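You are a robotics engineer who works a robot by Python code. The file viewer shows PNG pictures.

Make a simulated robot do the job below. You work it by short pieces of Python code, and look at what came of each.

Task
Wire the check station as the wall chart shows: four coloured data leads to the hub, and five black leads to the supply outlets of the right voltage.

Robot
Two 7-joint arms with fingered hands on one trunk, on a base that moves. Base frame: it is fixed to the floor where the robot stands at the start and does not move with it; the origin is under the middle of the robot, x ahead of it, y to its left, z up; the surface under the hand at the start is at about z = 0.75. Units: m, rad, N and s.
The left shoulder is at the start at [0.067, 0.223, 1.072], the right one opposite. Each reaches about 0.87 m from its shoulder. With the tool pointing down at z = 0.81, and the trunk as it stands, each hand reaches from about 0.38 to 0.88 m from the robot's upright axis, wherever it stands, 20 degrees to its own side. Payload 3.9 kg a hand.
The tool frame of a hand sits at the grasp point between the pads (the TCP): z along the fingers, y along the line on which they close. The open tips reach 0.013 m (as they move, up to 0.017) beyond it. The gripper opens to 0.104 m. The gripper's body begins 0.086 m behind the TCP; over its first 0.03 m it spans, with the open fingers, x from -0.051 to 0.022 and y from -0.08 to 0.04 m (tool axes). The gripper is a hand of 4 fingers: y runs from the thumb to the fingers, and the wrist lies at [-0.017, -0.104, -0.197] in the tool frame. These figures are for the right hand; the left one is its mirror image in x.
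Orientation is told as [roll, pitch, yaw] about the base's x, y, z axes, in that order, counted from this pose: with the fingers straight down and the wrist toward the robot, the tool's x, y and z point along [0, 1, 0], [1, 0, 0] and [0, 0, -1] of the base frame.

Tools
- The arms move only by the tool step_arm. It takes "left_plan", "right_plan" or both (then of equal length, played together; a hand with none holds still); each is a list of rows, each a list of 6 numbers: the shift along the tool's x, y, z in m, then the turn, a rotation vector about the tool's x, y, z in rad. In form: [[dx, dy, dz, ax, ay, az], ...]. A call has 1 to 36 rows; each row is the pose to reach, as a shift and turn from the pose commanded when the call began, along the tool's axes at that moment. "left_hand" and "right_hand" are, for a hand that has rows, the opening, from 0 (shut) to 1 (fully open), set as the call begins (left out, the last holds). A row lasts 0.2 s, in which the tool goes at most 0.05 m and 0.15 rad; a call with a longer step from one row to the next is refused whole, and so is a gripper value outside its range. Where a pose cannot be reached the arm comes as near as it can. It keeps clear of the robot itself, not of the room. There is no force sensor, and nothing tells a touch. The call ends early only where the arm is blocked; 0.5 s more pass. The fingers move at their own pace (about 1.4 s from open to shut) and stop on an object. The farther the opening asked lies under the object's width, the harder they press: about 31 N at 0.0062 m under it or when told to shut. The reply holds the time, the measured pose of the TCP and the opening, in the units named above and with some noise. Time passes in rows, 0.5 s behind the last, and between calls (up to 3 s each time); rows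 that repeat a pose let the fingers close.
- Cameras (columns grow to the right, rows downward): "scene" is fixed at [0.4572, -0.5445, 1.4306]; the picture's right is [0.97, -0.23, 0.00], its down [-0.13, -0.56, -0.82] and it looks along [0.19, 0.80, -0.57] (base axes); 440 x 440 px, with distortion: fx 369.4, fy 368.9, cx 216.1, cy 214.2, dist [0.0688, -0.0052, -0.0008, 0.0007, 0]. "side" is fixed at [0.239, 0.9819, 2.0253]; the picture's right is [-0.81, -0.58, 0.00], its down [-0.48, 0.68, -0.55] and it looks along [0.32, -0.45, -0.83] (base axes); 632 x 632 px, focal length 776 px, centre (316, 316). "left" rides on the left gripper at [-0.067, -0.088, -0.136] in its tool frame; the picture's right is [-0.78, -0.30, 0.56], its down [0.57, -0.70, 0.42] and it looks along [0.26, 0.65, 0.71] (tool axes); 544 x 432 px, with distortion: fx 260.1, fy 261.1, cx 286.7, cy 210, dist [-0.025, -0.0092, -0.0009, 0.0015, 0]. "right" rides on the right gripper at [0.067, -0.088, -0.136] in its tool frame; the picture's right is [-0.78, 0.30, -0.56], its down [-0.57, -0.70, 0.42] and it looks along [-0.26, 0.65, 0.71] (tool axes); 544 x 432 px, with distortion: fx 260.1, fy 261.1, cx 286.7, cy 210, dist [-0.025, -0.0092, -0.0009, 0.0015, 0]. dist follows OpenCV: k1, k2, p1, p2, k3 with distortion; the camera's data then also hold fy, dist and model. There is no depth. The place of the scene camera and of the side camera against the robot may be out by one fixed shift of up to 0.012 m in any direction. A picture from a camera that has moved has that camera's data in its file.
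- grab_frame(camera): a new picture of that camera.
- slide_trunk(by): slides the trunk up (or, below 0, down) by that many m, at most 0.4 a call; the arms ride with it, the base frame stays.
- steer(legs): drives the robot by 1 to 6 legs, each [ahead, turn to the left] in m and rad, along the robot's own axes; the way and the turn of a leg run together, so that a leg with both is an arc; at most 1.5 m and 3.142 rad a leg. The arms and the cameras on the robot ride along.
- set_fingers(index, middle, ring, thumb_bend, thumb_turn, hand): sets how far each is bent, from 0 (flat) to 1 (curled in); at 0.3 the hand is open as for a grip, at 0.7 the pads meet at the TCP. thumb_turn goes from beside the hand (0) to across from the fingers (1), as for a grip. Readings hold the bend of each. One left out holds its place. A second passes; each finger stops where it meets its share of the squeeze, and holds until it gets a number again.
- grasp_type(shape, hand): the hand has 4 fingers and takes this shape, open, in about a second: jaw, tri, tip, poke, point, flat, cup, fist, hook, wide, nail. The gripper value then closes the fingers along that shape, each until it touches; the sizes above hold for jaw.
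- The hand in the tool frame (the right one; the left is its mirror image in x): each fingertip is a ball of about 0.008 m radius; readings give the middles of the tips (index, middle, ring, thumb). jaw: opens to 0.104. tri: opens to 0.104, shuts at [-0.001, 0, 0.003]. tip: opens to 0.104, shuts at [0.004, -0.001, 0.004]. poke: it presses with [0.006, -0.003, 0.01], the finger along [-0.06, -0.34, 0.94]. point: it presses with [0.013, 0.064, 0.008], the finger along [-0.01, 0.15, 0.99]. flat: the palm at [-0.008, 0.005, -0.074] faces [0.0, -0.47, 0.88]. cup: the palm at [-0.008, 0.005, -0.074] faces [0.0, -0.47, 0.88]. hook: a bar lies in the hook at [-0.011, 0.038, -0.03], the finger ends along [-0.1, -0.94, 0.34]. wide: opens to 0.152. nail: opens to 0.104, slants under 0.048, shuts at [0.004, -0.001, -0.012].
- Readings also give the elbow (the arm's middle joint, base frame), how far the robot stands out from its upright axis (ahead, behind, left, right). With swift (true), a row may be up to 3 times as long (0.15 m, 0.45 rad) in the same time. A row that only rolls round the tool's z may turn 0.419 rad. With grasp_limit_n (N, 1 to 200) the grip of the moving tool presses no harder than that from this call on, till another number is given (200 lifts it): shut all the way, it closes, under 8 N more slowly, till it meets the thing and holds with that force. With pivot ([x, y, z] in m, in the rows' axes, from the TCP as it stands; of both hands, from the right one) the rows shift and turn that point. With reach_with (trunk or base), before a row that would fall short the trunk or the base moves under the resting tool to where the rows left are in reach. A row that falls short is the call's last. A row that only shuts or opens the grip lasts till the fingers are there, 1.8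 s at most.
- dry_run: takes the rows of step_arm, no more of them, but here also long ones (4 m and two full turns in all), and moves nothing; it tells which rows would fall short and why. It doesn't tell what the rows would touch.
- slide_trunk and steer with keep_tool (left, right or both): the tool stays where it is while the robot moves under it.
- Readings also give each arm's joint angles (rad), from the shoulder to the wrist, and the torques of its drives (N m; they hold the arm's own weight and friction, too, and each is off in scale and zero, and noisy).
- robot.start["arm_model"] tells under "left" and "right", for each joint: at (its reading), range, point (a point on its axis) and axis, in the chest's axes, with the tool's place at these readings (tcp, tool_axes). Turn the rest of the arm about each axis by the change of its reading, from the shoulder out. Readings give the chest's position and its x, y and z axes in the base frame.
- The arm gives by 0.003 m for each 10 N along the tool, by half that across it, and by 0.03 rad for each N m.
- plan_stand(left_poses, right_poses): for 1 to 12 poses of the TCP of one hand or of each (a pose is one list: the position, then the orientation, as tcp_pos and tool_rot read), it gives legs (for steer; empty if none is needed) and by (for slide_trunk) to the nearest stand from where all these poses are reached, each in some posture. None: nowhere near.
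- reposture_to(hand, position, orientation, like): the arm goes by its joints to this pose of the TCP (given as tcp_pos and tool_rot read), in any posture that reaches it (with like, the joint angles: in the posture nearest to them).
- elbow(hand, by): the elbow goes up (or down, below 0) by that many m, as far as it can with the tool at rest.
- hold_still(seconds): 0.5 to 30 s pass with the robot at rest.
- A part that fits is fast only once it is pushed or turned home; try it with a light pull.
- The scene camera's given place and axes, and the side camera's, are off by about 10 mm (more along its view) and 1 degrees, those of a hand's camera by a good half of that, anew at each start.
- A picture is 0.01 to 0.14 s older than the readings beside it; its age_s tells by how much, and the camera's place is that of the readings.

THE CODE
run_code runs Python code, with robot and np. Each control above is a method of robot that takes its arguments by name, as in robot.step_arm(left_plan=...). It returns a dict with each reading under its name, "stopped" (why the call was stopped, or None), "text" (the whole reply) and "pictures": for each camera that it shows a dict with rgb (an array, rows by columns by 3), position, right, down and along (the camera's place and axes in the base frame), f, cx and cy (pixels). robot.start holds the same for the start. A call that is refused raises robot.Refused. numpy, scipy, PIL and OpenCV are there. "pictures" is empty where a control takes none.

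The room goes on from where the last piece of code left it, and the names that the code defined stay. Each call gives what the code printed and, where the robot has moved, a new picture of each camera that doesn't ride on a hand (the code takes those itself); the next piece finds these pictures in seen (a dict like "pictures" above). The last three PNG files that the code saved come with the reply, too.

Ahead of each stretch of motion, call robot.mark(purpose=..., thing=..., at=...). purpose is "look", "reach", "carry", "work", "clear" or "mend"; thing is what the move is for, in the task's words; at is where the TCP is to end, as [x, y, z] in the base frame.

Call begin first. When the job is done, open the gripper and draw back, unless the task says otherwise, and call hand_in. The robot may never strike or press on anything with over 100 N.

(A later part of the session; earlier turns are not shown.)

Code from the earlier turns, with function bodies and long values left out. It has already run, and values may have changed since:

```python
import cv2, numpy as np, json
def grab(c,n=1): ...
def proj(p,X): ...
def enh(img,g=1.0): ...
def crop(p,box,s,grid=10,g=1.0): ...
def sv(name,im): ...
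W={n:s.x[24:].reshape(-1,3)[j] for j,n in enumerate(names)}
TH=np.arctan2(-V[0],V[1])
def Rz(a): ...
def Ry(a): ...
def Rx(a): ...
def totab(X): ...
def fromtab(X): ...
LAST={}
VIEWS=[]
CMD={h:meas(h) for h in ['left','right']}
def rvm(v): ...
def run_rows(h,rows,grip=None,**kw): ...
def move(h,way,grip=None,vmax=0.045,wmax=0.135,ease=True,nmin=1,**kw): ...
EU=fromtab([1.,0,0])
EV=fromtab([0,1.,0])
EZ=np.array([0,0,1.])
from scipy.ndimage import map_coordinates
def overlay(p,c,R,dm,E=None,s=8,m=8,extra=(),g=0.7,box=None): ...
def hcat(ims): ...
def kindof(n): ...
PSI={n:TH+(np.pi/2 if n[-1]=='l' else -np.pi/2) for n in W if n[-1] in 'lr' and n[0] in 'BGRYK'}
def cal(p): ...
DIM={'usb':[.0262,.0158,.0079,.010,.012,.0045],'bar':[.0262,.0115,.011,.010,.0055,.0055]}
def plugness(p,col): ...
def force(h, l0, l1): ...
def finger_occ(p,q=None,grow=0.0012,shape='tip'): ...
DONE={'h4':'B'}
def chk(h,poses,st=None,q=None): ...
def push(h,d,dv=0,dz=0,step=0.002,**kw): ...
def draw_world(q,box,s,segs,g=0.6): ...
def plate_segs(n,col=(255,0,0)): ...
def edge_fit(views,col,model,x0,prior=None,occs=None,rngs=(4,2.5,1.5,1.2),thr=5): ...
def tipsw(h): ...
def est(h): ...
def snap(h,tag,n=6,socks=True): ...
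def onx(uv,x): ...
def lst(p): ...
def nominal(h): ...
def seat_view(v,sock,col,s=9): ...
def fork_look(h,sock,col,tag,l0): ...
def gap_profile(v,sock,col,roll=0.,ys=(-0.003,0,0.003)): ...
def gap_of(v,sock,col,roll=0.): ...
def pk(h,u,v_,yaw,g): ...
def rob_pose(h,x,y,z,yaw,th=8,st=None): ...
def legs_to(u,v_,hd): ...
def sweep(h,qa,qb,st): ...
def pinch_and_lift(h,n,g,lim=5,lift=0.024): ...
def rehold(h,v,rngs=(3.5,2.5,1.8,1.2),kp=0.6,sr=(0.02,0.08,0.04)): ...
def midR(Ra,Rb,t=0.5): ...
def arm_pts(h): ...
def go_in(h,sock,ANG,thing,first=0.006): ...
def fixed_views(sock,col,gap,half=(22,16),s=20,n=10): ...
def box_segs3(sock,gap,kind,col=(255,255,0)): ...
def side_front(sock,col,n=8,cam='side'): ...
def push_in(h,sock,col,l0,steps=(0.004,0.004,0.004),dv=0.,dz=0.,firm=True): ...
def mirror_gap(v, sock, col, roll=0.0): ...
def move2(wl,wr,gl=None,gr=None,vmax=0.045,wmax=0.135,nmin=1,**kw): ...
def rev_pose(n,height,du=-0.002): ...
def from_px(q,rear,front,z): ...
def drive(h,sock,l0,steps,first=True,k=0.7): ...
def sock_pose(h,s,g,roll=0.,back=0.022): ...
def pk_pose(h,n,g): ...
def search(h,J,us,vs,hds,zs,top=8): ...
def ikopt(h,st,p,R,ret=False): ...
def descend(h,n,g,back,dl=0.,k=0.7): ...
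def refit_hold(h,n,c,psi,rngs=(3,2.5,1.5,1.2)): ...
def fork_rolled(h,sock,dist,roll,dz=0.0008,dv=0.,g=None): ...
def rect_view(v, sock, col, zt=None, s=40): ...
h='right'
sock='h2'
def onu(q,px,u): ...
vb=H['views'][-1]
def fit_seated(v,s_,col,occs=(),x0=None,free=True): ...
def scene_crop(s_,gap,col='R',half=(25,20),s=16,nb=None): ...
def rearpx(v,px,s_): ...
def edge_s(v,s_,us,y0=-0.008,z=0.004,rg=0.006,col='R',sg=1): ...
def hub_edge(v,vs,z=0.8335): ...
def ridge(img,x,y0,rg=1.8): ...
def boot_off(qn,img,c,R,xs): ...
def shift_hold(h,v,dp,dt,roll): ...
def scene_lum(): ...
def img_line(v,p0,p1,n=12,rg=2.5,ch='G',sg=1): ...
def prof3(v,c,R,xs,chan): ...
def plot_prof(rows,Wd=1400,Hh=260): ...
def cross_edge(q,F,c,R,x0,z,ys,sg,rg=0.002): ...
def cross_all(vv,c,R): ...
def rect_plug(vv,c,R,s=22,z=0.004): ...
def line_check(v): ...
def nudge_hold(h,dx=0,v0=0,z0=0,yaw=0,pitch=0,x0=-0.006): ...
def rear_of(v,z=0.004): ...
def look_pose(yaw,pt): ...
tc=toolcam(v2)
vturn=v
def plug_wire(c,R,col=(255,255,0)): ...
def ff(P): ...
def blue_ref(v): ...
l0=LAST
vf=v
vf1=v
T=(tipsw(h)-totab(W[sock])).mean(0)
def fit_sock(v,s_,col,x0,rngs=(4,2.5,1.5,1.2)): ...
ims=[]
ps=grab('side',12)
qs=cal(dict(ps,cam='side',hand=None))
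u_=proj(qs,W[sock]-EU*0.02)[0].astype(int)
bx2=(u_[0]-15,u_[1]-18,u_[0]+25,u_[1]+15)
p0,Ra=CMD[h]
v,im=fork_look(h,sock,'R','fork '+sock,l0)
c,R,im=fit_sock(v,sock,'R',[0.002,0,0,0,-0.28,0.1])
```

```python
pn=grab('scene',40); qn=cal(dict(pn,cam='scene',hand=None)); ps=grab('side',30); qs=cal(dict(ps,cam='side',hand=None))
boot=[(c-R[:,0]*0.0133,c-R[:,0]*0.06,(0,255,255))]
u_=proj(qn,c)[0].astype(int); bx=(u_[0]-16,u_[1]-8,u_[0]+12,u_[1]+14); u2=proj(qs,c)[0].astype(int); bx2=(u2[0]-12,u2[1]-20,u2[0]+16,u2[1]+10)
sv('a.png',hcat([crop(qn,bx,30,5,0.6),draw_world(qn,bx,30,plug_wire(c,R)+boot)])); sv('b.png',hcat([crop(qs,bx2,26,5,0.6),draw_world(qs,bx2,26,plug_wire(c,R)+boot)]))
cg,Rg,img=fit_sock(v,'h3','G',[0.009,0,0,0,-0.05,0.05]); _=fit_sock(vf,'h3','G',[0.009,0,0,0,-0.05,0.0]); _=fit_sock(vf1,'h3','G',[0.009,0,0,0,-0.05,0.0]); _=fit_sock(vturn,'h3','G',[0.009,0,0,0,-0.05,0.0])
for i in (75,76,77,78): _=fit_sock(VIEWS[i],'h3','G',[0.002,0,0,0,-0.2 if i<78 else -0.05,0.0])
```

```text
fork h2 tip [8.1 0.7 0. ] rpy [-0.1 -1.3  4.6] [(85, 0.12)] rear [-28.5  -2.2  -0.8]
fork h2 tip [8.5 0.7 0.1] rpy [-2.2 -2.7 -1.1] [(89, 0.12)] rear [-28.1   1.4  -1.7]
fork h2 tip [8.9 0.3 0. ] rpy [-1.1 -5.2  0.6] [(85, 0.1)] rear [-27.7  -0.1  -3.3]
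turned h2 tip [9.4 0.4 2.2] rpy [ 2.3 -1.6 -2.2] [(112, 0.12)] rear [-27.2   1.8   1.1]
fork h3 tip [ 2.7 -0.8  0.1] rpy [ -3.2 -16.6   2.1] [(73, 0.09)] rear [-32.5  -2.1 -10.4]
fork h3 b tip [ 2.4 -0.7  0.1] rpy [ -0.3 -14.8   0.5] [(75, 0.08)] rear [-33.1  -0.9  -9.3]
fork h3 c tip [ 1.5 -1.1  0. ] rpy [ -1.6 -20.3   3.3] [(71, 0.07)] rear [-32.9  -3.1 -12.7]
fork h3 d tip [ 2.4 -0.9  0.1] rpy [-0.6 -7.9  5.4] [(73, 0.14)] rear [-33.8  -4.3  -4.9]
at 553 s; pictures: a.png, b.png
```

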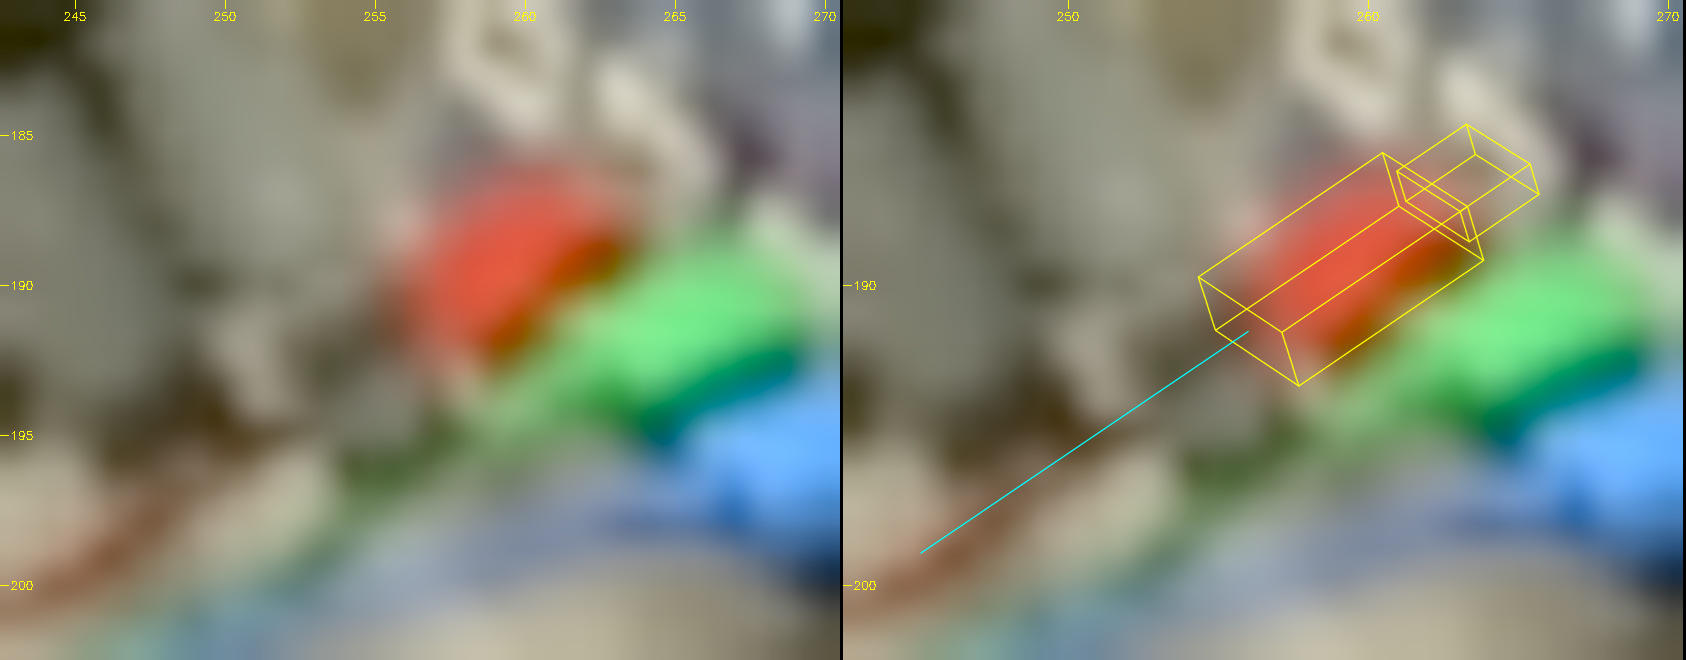

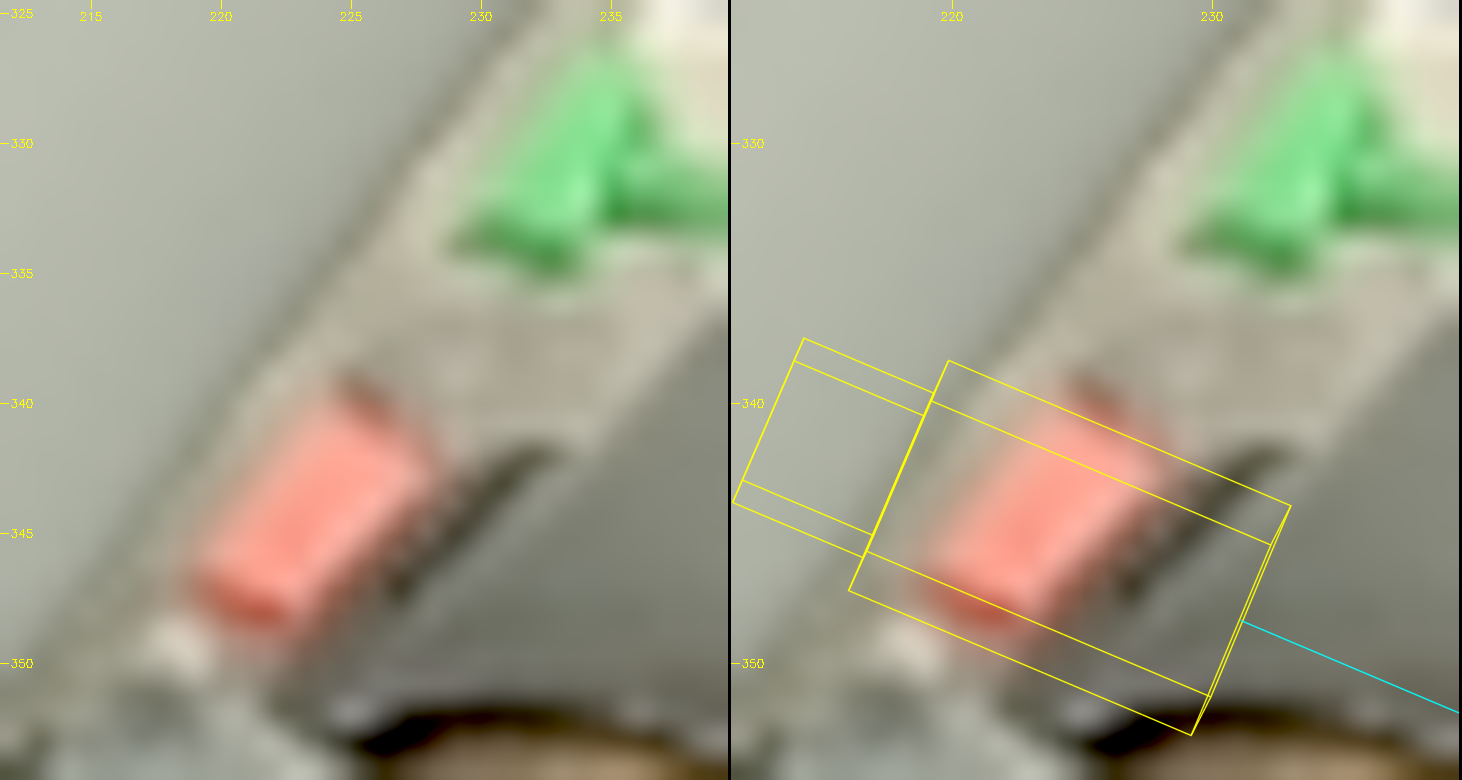

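```python
robot.mark(purpose='work',thing="red lead's plug: take it by the boot and press it into hub socket 2",at=lst(CMD[h][0]+EU*0.015))
def about_mid(dpos,roll=0.,pitch=0.,yaw=0.):
    p0,Ra=CMD[h]; m=p0+Ra@np.array([0.0042,-0.001,-0.0128]); Q=rvm(fromtab(np.radians([roll,pitch,yaw]))); return m+fromtab(np.array(dpos)*1e-3)+Q@(p0-m),Q@Ra
A=about_mid([0.5,0.3,-4],-3); B=about_mid([1.2,0.2,-10.8],-5); print(chk(h,[A,B]),np.round(totab(B[0]+B[1]@tc['position']),3))
move(h,[A,B],grip=0.125,vmax=0.004,wmax=0.04,ease=False)
v,im=fork_look(h,sock,'R','fork '+sock,l0); vf3=v; c,R,im=fit_sock(v,sock,'R',[0.002,0,0,0,-0.32,0.1]); _=fit_sock(v,'h3','G',[0.009,0,0,0,-0.1,0.05])
print('boot end',np.round(totab(c-R[:,0]*0.0235-W[sock])*1e3,1),'mid',np.round((tipsw(h).mean(0)-totab(W[sock]))*1e3,1))
sv('a.png',hcat([crop(v,(205,190,335,300),6,10,0.6),im]))
```

```text
[0.34, 0.33] [0.931 0.362 0.909]
right rows 3 t 554.3 tab [0.8969 0.2612 0.7641] err mm [-0.8  2.2  0.3] rot err [-0.    -0.001  0.003] w 0.0096 margin 0.32 chest z 1.1603
   loc fork h2 0 socks; off command mm [-1.5  2.8 -0.7] mrad [-0.  0.  4.] px 
   F [0.1 1.7 1.6] [[-47.5, -13.6, -10.9], [-44.8, 10.9, -16.8]]
fork h2 tip [ 1.6  0.1 -0.1] rpy [ -7.4 -19.1   6.1] [(92, 0.1)] rear [-32.9  -3.6 -12.1]
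fork h2 tip [ 8.3 -0.1  0.4] rpy [-0.2 -7.8  1.6] [(86, 0.09)] rear [-28.1  -1.1  -4.5]
boot end [-42.5  -4.6 -15.4] mid [-46.1  -1.4 -13.9]
at 555 s; pictures: scene, side, a.png
```

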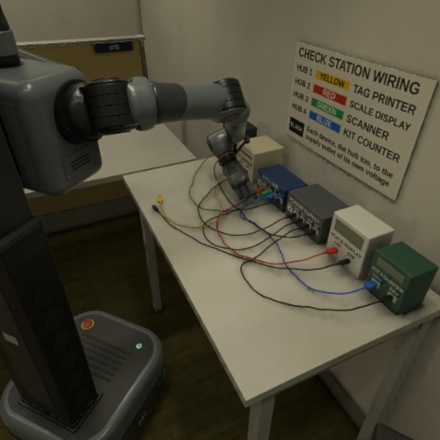

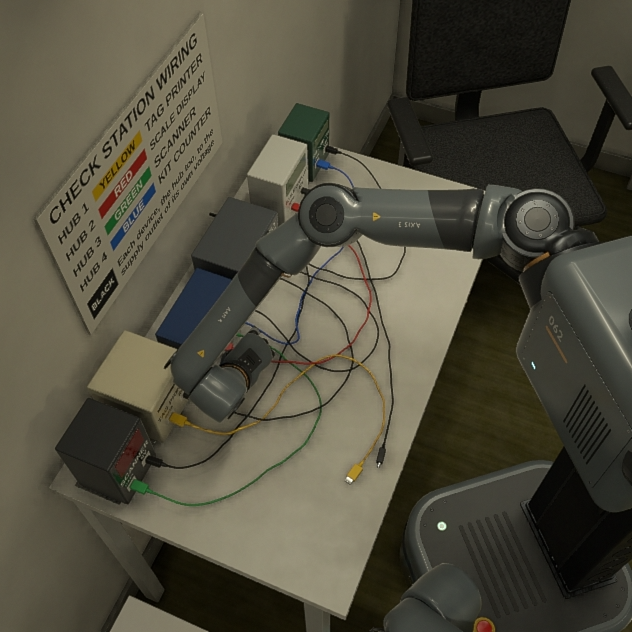

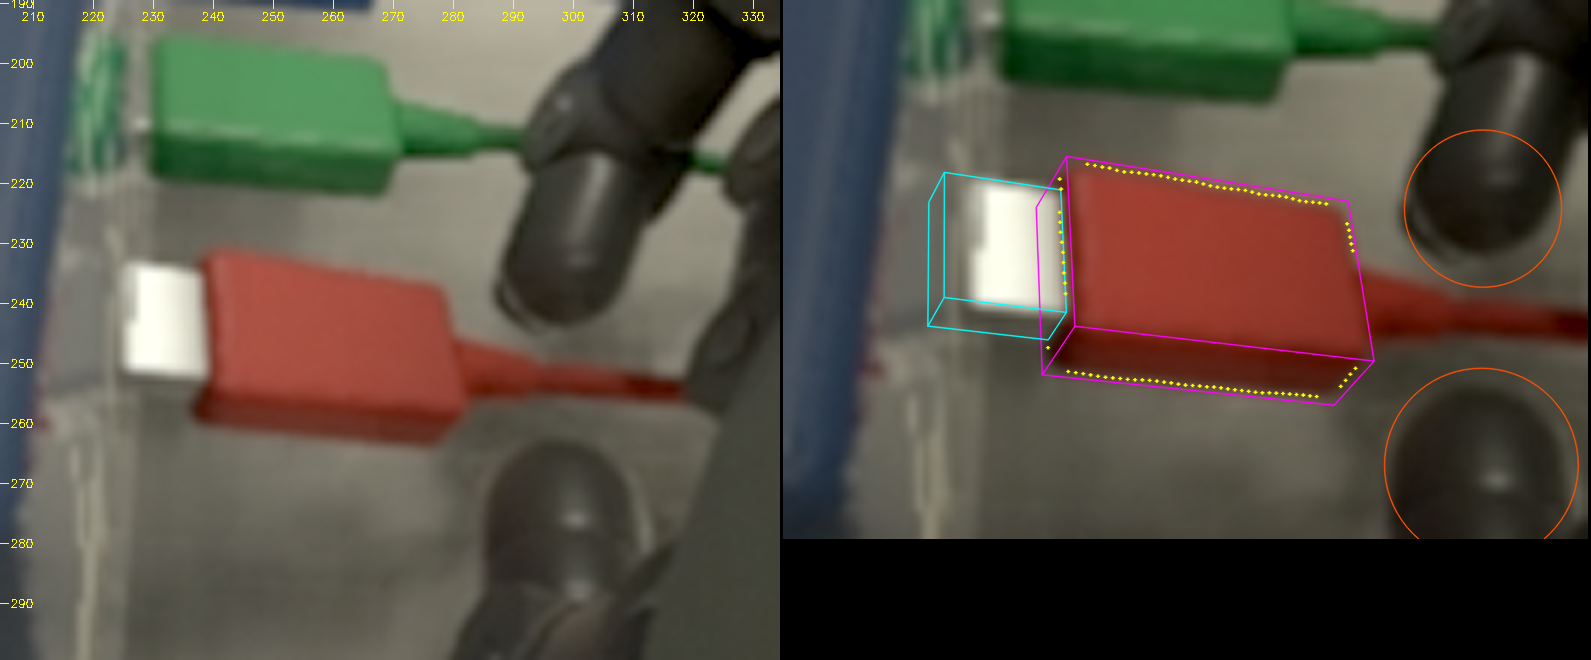

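```python
move(h,[about_mid([4.0,-2.1,-2.2])],vmax=0.0025,ease=False)
run_rows(h,[[0.]*6],grip=0,grasp_limit_n=5)
v,im=fork_look(h,sock,'R','fork '+sock,l0); vf4=v; c,R,im=fit_sock(v,sock,'R',[0.002,0,0,0,-0.32,0.1]); _=fit_sock(v,'h3','G',[0.009,0,0,0,-0.1,0.05])
print('boot end',np.round(totab(c-R[:,0]*0.0235-W[sock])*1e3,1),'mid',np.round((tipsw(h).mean(0)-totab(W[sock]))*1e3,1),np.round(v['tips'][[0,3]]*1e3,1).tolist())
sv('a.png',hcat([crop(v,(205,190,335,300),6,10,0.6),im]))
```

```text
right rows 3 t 555.7 tab [0.8997 0.2584 0.7614] err mm [-2.   1.6 -0.2] rot err [-0.003 -0.    -0.   ] w 0.014 margin 0.32 chest z 1.1616
right rows 1 t 556.8 tab [0.898  0.2587 0.7602] err mm [-3.7  1.8 -1.4] rot err [-0.002 -0.001  0.001] w 0.0001 margin 0.32 chest z 1.1616
   loc fork h2 0 socks; off command mm [-3.1  1.1 -1.3] mrad [-2. -2.  1.] px 
   F [-5.6  0.   0.7] [[-41.9, -12.4, -16.0], [-44.4, 3.4, -20.1]]
fork h2 tip [ 2.1  0.2 -0.1] rpy [ -9.2 -22.4   8.1] [(87, 0.07)] rear [-31.5  -4.6 -14.1]
fork h2 tip [9.1 0.1 1.5] rpy [  0.5 -11.2  -1.7] [(89, 0.07)] rear [-26.9   1.2  -5.6]
boot end [-40.8  -6.  -17.9] mid [-43.2  -4.5 -18.1] [[8.0, 5.1, -10.7], [-0.6, -8.8, -12.6]]
at 559 s; pictures: scene, side, a.png
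```

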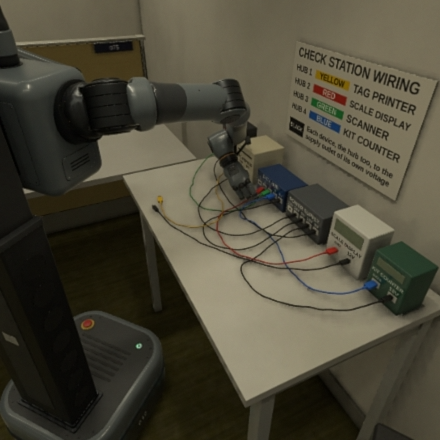

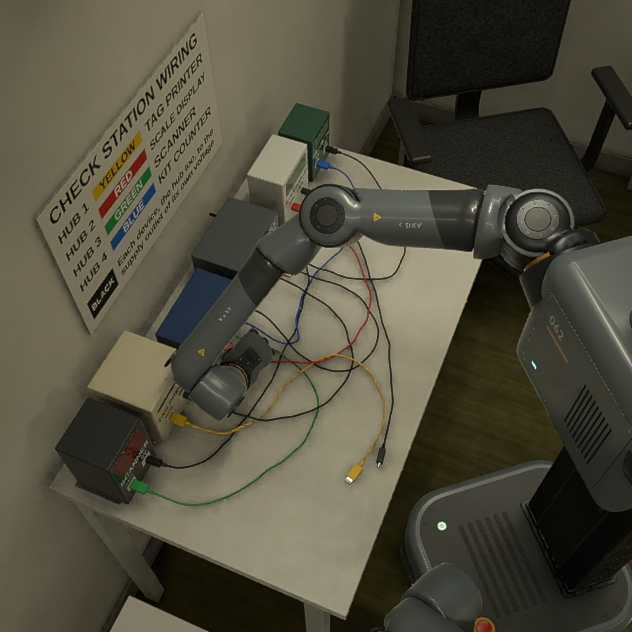

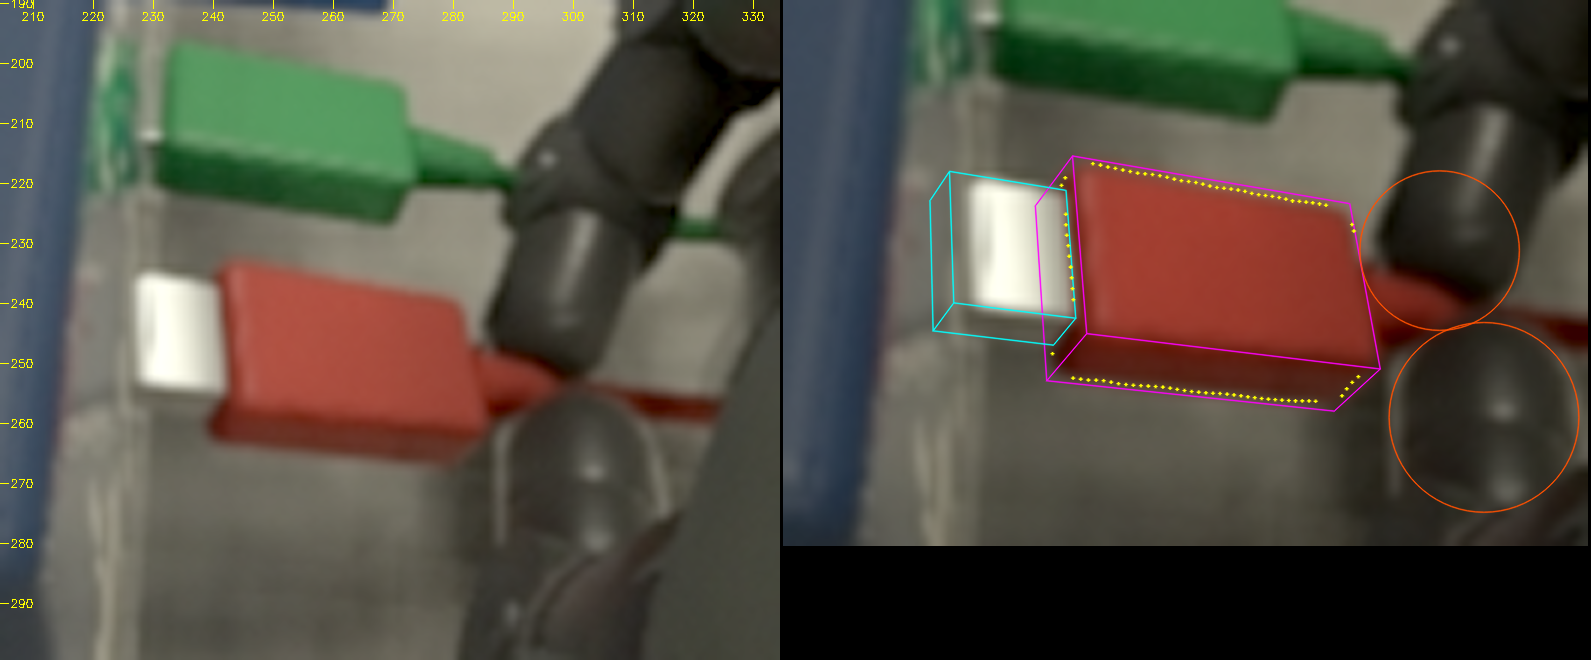

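```python
A=about_mid([-1.5,2.0,9],2); B=about_mid([-1.8,4.3,17.0],5)
move(h,[A,B],vmax=0.003,wmax=0.03,ease=False)
v,im=fork_look(h,sock,'R','fork '+sock,l0); vf5=v; c,R,im=fit_sock(v,sock,'R',[0.002,0,0,0,-0.05,0.03],rngs=(6,4,2.5,1.5,1.2)); _=fit_sock(v,'h3','G',[0.009,0,0,0,-0.05,0.0])
print('boot end',np.round(totab(c-R[:,0]*0.0235-W[sock])*1e3,1),'mid',np.round((tipsw(h).mean(0)-totab(W[sock]))*1e3,1),np.round(v['tips'][[0,3]]*1e3,1).tolist())
sv('a.png',hcat([crop(v,(205,190,335,300),6,10,0.6),im])); sv('b.png',scene_crop(sock,0.0075))
```

```text
right rows 6 t 564.2 tab [0.8976 0.263  0.7755] err mm [-2.3  0.7 -2.9] rot err [-0.009  0.     0.004] w 0.0001 margin 0.36 chest z 1.1616
   loc fork h2 0 socks; off command mm [-2.8  0.6 -1.9] mrad [-8.  1.  5.] px 
   F [-3.4 -1.1 -1. ] [[-43.3, -8.6, -0.1], [-46.0, 7.9, -2.2]]
fork h2 tip [3.2 0.2 0.1] rpy [-3.7 -0.2  0.7] [(94, 0.07)] rear [-33.5  -0.2  -0. ]
fork h2 tip [ 9.2 -0.1  1. ] rpy [-0.6 -4.9 -1. ] [(91, 0.1)] rear [-27.4   0.6  -2.1]
boot end [-43.7  -0.3  -0.1] mid [-44.6  -0.3  -1.2] [[8.0, 5.1, -10.7], [-0.4, -9.2, -13.4]]
at 564 s; pictures: scene, side, a.png, b.png
```

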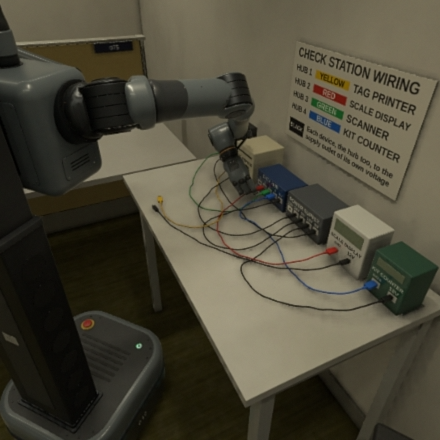

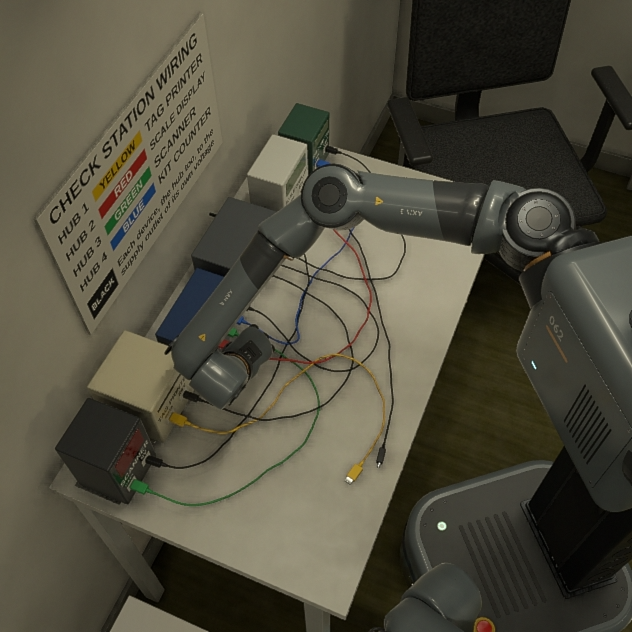

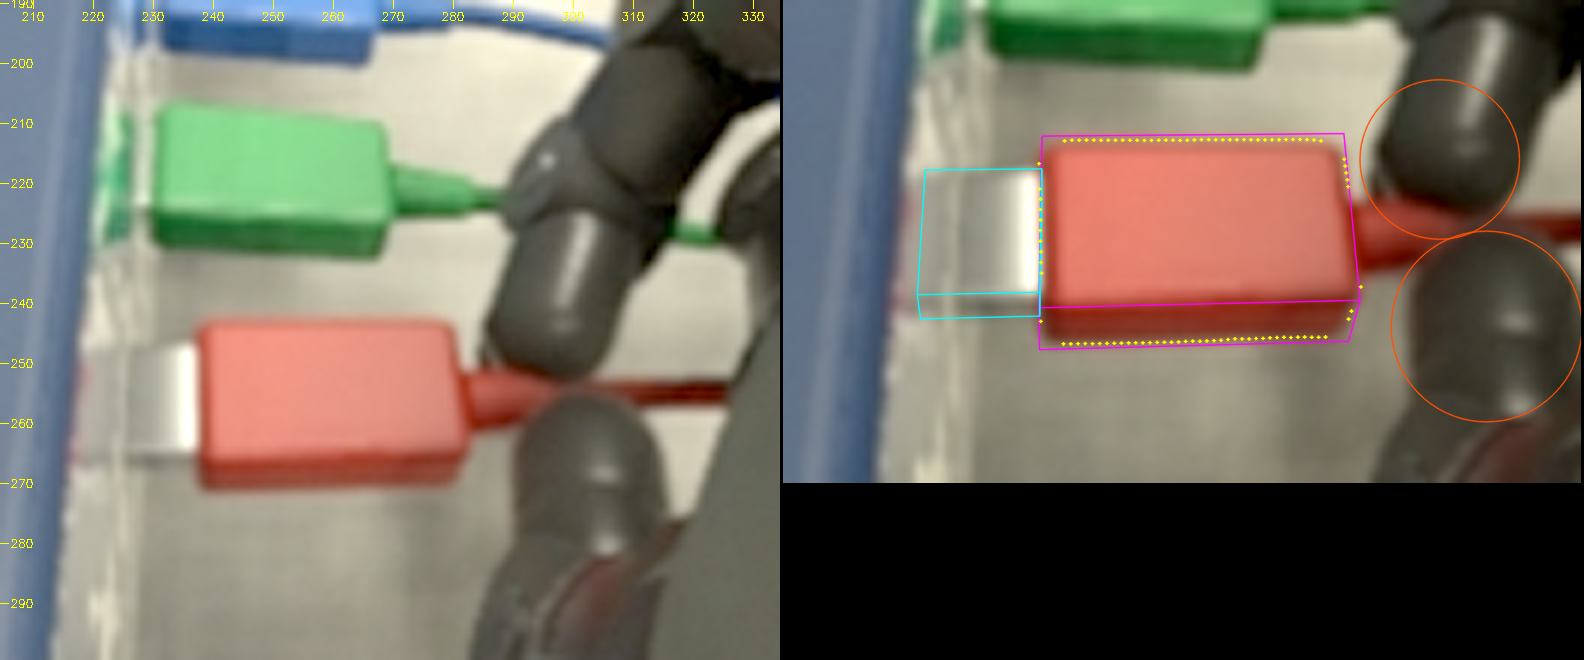

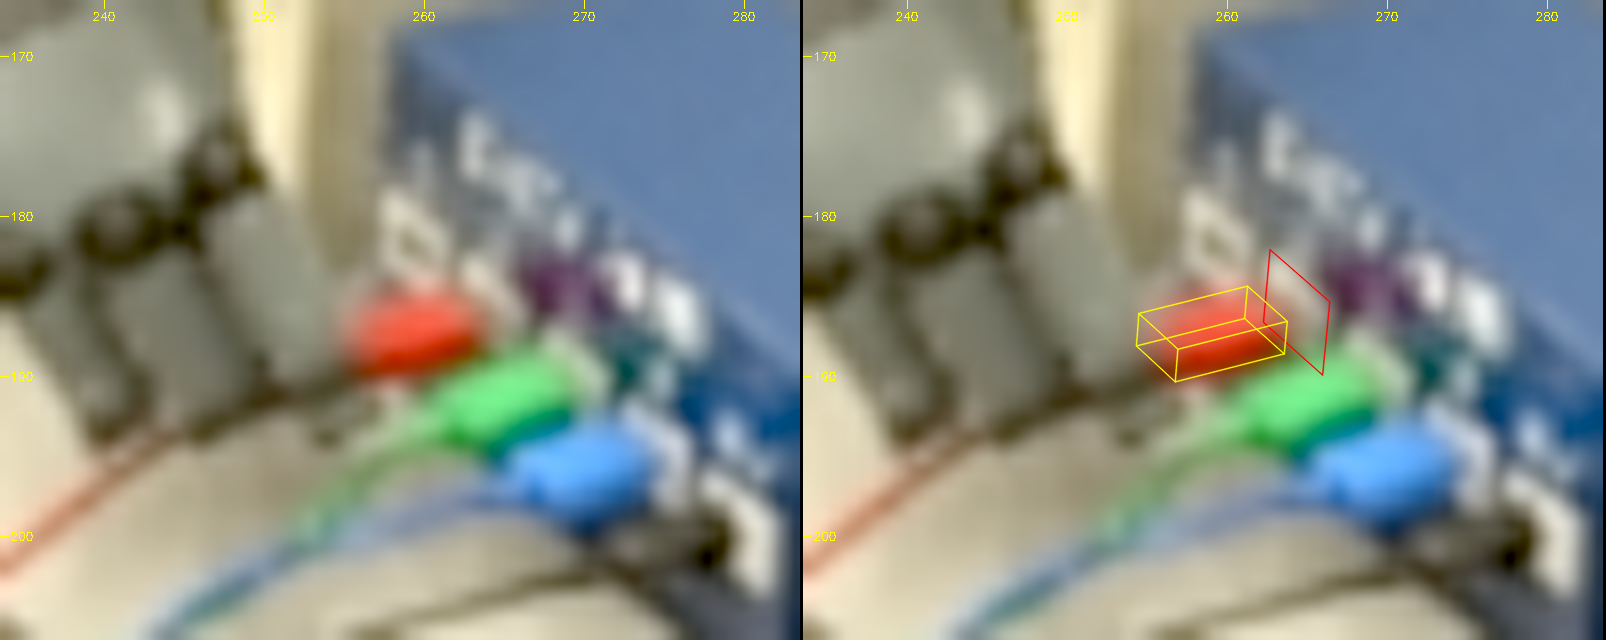

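```python
ims=[]; dep=0.003
for d in (0.006,0.004,0.004,0.003):
    rear=totab(c-R[:,0]*0.0133-W[sock])
    push(h,d,dv=float(np.clip(-0.5*rear[1],-0.0007,0.0007)),dz=float(np.clip(-0.4*rear[2],-0.0006,0.0006)),step=0.002)
    v,im=fork_look(h,sock,'R','fork '+sock,l0); F_=force(h,l0,LAST); c,R,im2=fit_sock(v,sock,'R',[min(dep+0.001,0.009),0,0,0,0,0.0],rngs=(6,4,2.5,1.5,1.2)); dep=(c+R[:,0]*0.0234-W[sock])@EU; ims.append(crop(v,(215,195,325,285),4,10,0.6))
    if F_[0]<-14.5: break
sv('a.png',hcat(ims))
```

```text
right rows 4 t 565.4 tab [0.9015 0.2633 0.7762] err mm [-4.4  0.9 -2.2] rot err [-0.009  0.     0.004] w 0.0001 margin 0.36 chest z 1.1616
   loc fork h2 0 socks; off command mm [-4.9  0.9 -1.8] mrad [-9.  1.  5.] px 
   F [-8.6 -0.6  0.2] [[-39.4, -8.2, -0.0], [-44.4, 7.4, -2.3]]
fork h2 tip [ 5.1 -0.4  0.2] rpy [-2.6 -2.   0.4] [(89, 0.04)] rear [-31.6  -0.6  -1. ]
right rows 3 t 566.2 tab [0.9052 0.2626 0.7763] err mm [-4.7 -0.1 -2.5] rot err [-0.007  0.002  0.004] w 0.0001 margin 0.36 chest z 1.1616
   loc fork h2 0 socks; off command mm [-5.5  0.6 -2.1] mrad [-7.  1.  4.] px 
   F [-9.8 -1.5 -0.2] [[-36.0, -8.2, 0.0], [-41.0, 7.4, -2.2]]
fork h2 tip [ 8.2 -0.2  0.2] rpy [-1.2 -2.1  1.3] [(89, 0.09)] rear [-28.4  -1.   -1.1]
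right rows 3 t 567.0 tab [0.9062 0.2639 0.7781] err mm [-7.7  0.6 -1.1] rot err [-0.009  0.003  0.005] w 0.0001 margin 0.36 chest z 1.1603
   loc fork h2 0 socks; off command mm [-8.3  0.7 -2. ] mrad [-8.  3.  5.] px 
   F [-12.9  -1.4  -0.9] [[-35.4, -9.5, 0.8], [-39.8, 8.1, -1.7]]
fork h2 tip [ 9.5 -0.2  0.2] rpy [-0.3 -1.5  0.5] [(89, 0.05)] rear [-27.2  -0.5  -0.7]
right rows 2 t 567.6 tab [0.9065 0.264  0.7779] err mm [-10.4   0.5  -1.6] rot err [-0.008  0.005  0.003] w 0.0001 margin 0.36 chest z 1.1603
   loc fork h2 0 socks; off command mm [-10.9   0.4  -2.7] mrad [-8.  5.  3.] px 
   F [-19.   -1.4   0.9] [[-35.6, -8.8, 1.8], [-39.3, 8.1, -2.0]]
fork h2 tip [ 9.8 -0.5  0.2] rpy [-1.7 -0.1 -0.6] [(99, 0.06)] rear [-26.9  -0.1   0.1]
at 568 s; pictures: scene, side, a.png
```

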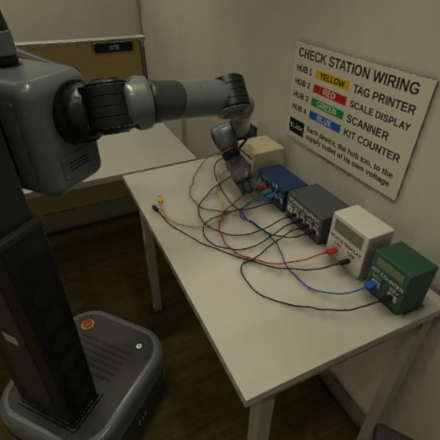

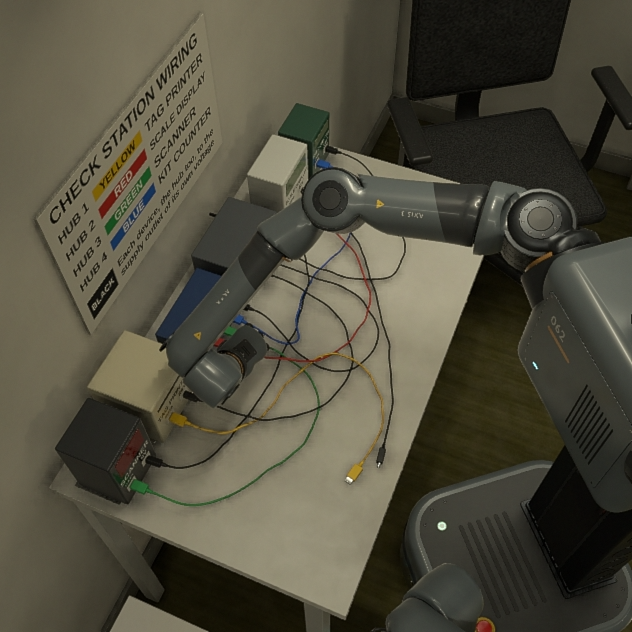

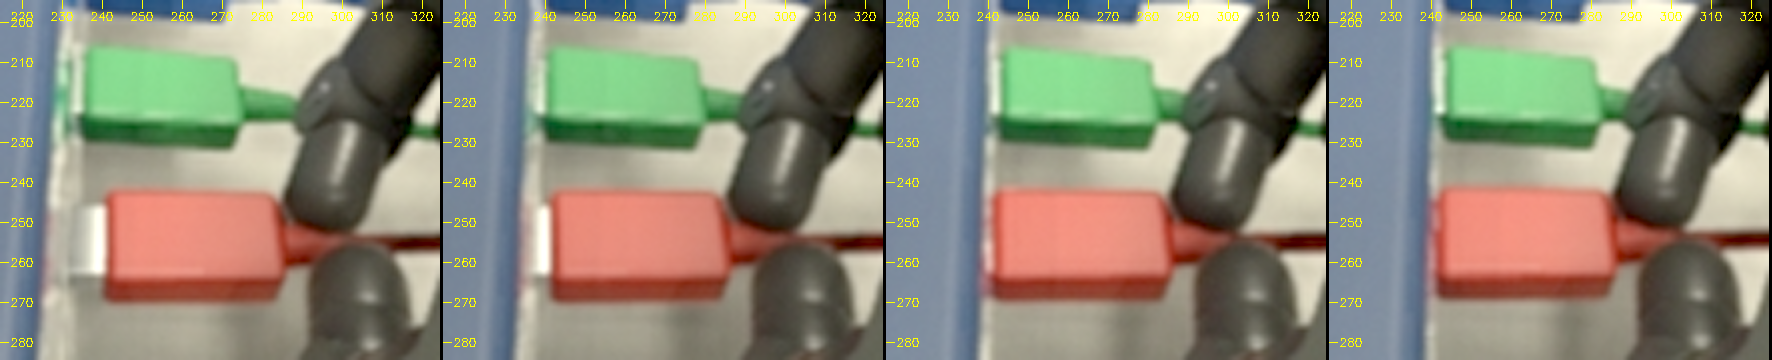

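```python
d=(CMD[h][0]-est(h)[0])@EU-0.0003; push(h,-d,step=0.004); DONE[sock]='R'
p0,Ra=CMD[h]; robot.mark(purpose='clear',thing="red lead's plug in hub socket 2",at=lst(p0-EU*0.025+EZ*0.028))
run_rows(h,[[0.]*6],grip=0.11,grasp_limit_n=14)
move(h,[(p0-EU*0.006+EZ*0.014,Ra),(p0-EU*0.024+EZ*0.026,Ra)],vmax=0.015)
v=snap(h,'after '+sock,15); vafter=v
for s_,col in (('h2','R'),('h3','G'),('h4','B'),('hP','K')): mirror_gap(v,s_,col); gap_of(v,s_,col)
for s_,col in (('h2','R'),('h3','G'),('h4','B')): _=fit_sock(v,s_,col,[0.009,0,0,0,-0.04,0.0])
sv('a.png',crop(v,(190,160,290,310),7,10,0.6)); sv('b.png',hcat([rect_view(v,s_,col,s=22) for s_,col in (('h2','R'),('h3','G'),('h4','B'))]))
```

```text
right rows 3 t 568.7 tab [0.9053 0.2656 0.7784] err mm [-0.9  2.1 -1.1] rot err [-0.006 -0.002  0.003] w 0.0001 margin 0.36 chest z 1.1636
right rows 1 t 569.5 tab [0.9056 0.2668 0.7782] err mm [-0.7  3.3 -1.3] rot err [-0.003 -0.001  0.004] w 0.011 margin 0.36 chest z 1.1636
right rows 4 t 570.8 tab [0.8828 0.2646 0.8041] err mm [ 0.5  1.1 -1.4] rot err [-0.003 -0.001  0.004] w 0.0121 margin 0.31 chest z 1.1636
    h1(x) [-0.8  1.5]
   loc after h2 0 socks; off command mm [-0.5  1.3 -0.8] mrad [-4. -2.  5.] px 
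   h2: front 0.2 mirror -1.8 view 8.8 deg -> gap 0.61
   h2 front -0.0 rear 27.4
   h3: front 1.3 mirror -2.2 view 8.8 deg -> gap 1.36
   h3 front 0.8 rear 28.4
   h4: front 0.7 mirror -2.2 view 8.8 deg -> gap 1.06
   h4 front 0.4 rear 28.2
   hP: front 0.7 mirror -1.4 view 8.8 deg -> gap 0.78
   hP front 1.2 rear 26.4
after h2 tip [9.7 0.1 0.8] rpy [-6.2  2.3 -1.6] [(94, 0.09)] rear [-27.    1.1   2.3]
after h2 tip [9.1 0.  1.8] rpy [ 0.3 -4.3 -0.8] [(81, 0.07)] rear [-27.5   0.6  -1. ]
after h2 tip [ 9.4 -0.1  1.1] rpy [ 1.6 -1.3 -2.9] [(72, 0.1)] rear [-27.3   1.8   0.3]
at 571 s; pictures: scene, side, a.png, b.png
```

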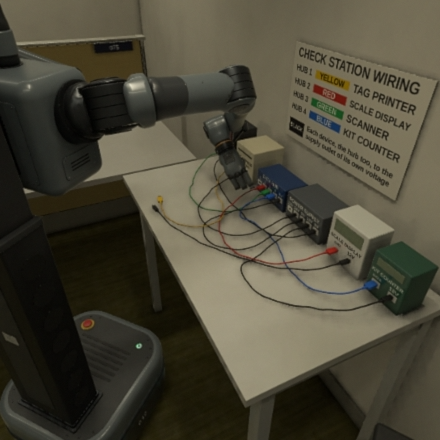

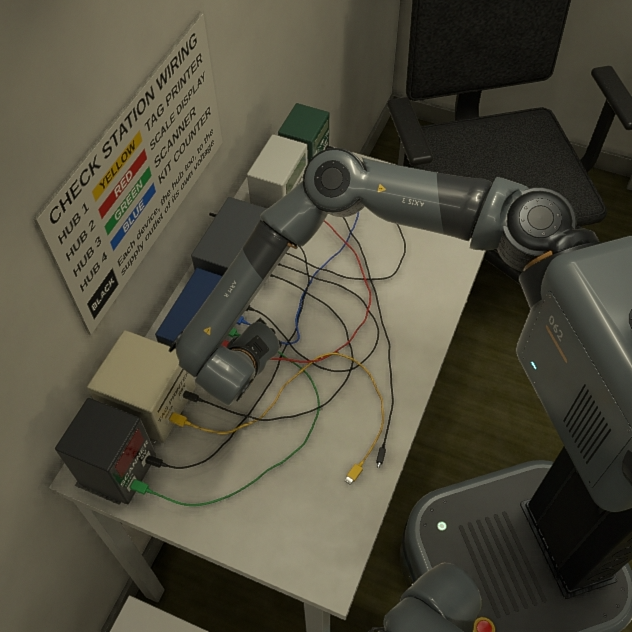

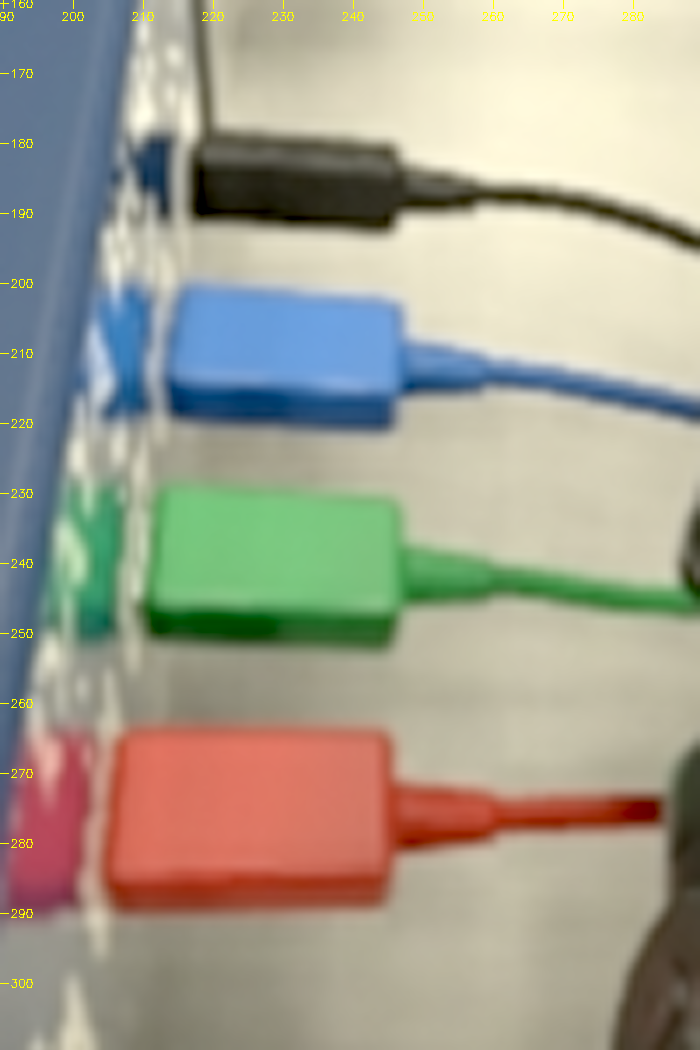

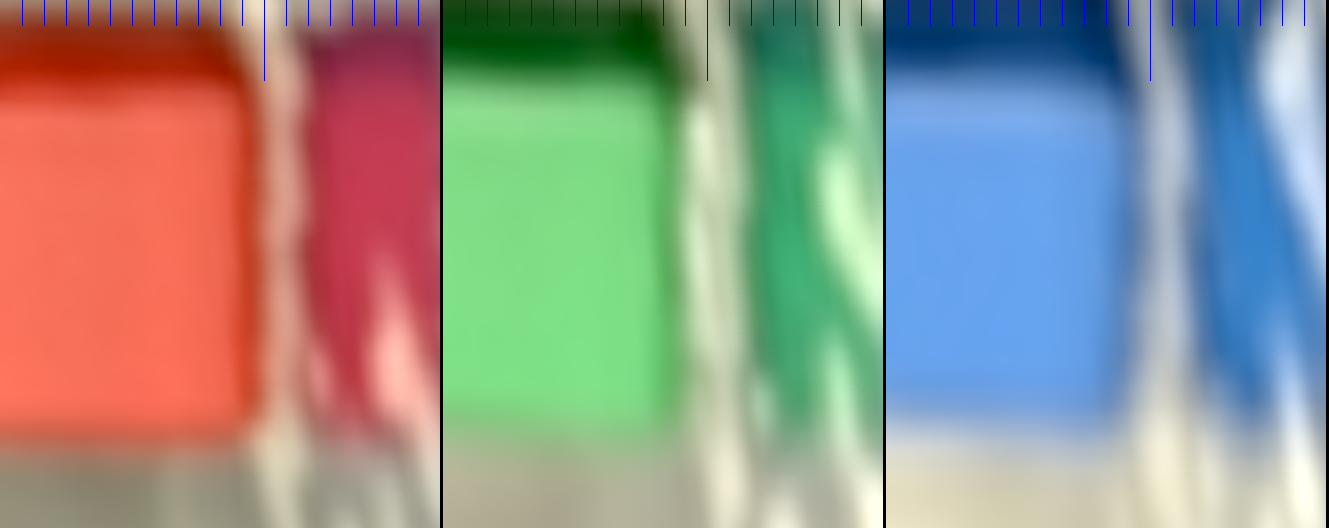

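```python
for vv in (VIEWS[81],VIEWS[82],vb,vf,vf3,vf5,vafter):
    print(vv['tag'])
    for s_,col in (('h3','G'),('h4','B')):
        try: mirror_gap(vv,s_,col)
        except Exception as ex: print(ex)
def rear_u_of(v,s_,col):
    q=cal(v); I=plugness(v,col); gs=np.arange(0.022,0.033,0.00005); F=sum(map_coordinates(I,proj(q,W[s_]+EV*y+EZ*0.004-EU*gs[:,None]).T[::-1],order=3) for y in (-0.006,-0.005)); return gs[np.argmin(np.gradient(F))]*1e3
for vv in (VIEWS[82],vturn,vf,vafter): print(vv['tag'],[round(rear_u_of(vv,s_,col),2) for s_,col in (('h2','R'),('h3','G'),('h4','B'))])
sv('a.png',np.vstack([hcat([rect_view(vv,s_,col,s=20) for s_,col in (('h3','G'),('h4','B'))]) for vv in (VIEWS[82],vf,vafter)]))
```

```text
home h3
   h3: front 0.8 mirror -2.0 view 0.1 deg -> gap 1.40
   h4: front 0.9 mirror -0.8 view 0.1 deg -> gap 0.85
after h3
   h3: front 1.0 mirror -1.2 view 4.0 deg -> gap 0.93
   h4: front 0.8 mirror -1.6 view 4.0 deg -> gap 1.03
before h2
   h3: front 1.2 mirror -2.1 view 14.9 deg -> gap 0.98
   h4: front 1.2 mirror -2.0 view 14.9 deg -> gap 0.93
fork h2
   h3: front 1.6 mirror -0.5 view 5.0 deg -> gap 0.83
   h4: front 1.7 mirror -0.7 view 5.0 deg -> gap 0.98
fork h2
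   h3: front 2.3 mirror -1.2 view 5.6 deg -> gap 1.51
   h4: front 1.5 mirror -1.0 view 5.6 deg -> gap 1.01
fork h2
   h3: front 1.2 mirror -1.5 view 4.3 deg -> gap 1.16
   h4: front 0.7 mirror -1.5 view 4.3 deg -> gap 0.91
after h2
   h3: front 1.3 mirror -2.2 view 8.8 deg -> gap 1.36
   h4: front 0.7 mirror -2.2 view 8.8 deg -> gap 1.06
after h3 [np.float64(22.0), np.float64(28.8), np.float64(27.25)]
turned h2 [np.float64(27.9), np.float64(27.7), np.float64(27.95)]
fork h2 [np.float64(22.15), np.float64(27.5), np.float64(28.05)]
after h2 [np.float64(27.3), np.float64(27.8), np.float64(27.8)]
at 571 s; pictures: a.png
```

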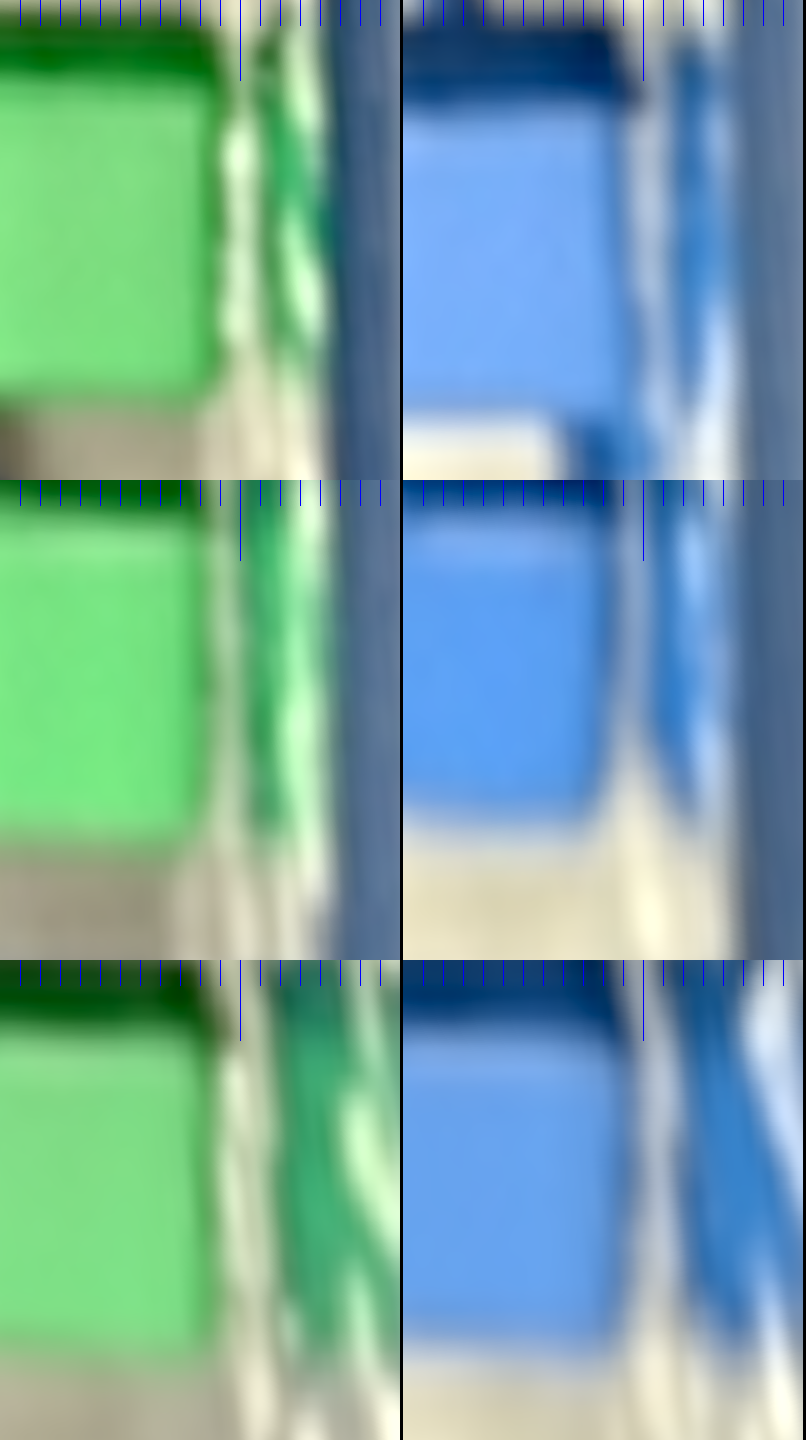

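```python
ps=grab('side',20); qs=cal(dict(ps,cam='side',hand=None))
segs=[]
for nm in ('Yl','K5l'):
    dm=DIM[kindof(nm)]; c_,R_=W[nm],Rz(PSI[nm]); P=[c_+R_@np.array([x*dm[0]/2,y*dm[1]/2,dm[2]/2]) for x,y in ((-1,-1),(1,-1),(1,1),(-1,1))]; segs+=[(P[i],P[(i+1)%4],(0,0,255)) for i in range(4)]
sv('a.png',hcat([crop(qs,(335,425,400,495),12,10,0.6),draw_world(qs,(335,425,400,495),12,segs)]))
sv('b.png',cv2.resize(enh(ps['flt'][200:520,150:420],0.7),None,fx=4,fy=4,interpolation=cv2.INTER_CUBIC))
# boot size from the hand pictures
vv=[x for x in VIEWS if x['tag']=='down Rl'][-1]; cY,pY=W['Yl'],PSI['Yl']; q=cal(vv); Rr=Rz(pY)
gx=np.arange(0.0,-0.035,-0.00004); gy=np.arange(-0.012,0.012,0.00004); X=cY+Rr[:,0]*gx[None,:,None]+Rr[:,1]*gy[:,None,None]; uv=proj(q,X.reshape(-1,3)).reshape(len(gy),len(gx),2).astype(np.float32)
im=enh(cv2.remap(vv['flt'].astype(np.float32),uv[...,0],uv[...,1],cv2.INTER_CUBIC),0.7).copy()
for x in range(0,35): cv2.line(im,(x*25,0),(x*25,20 if x%5 else 50),(0,0,255),1)
for y in range(0,24): cv2.line(im,(0,y*25),(20 if y!=12 else 875,y*25),(0,0,255),1)
sv('c.png',im)
```

```text
at 571 s; pictures: a.png, b.png, c.png
```

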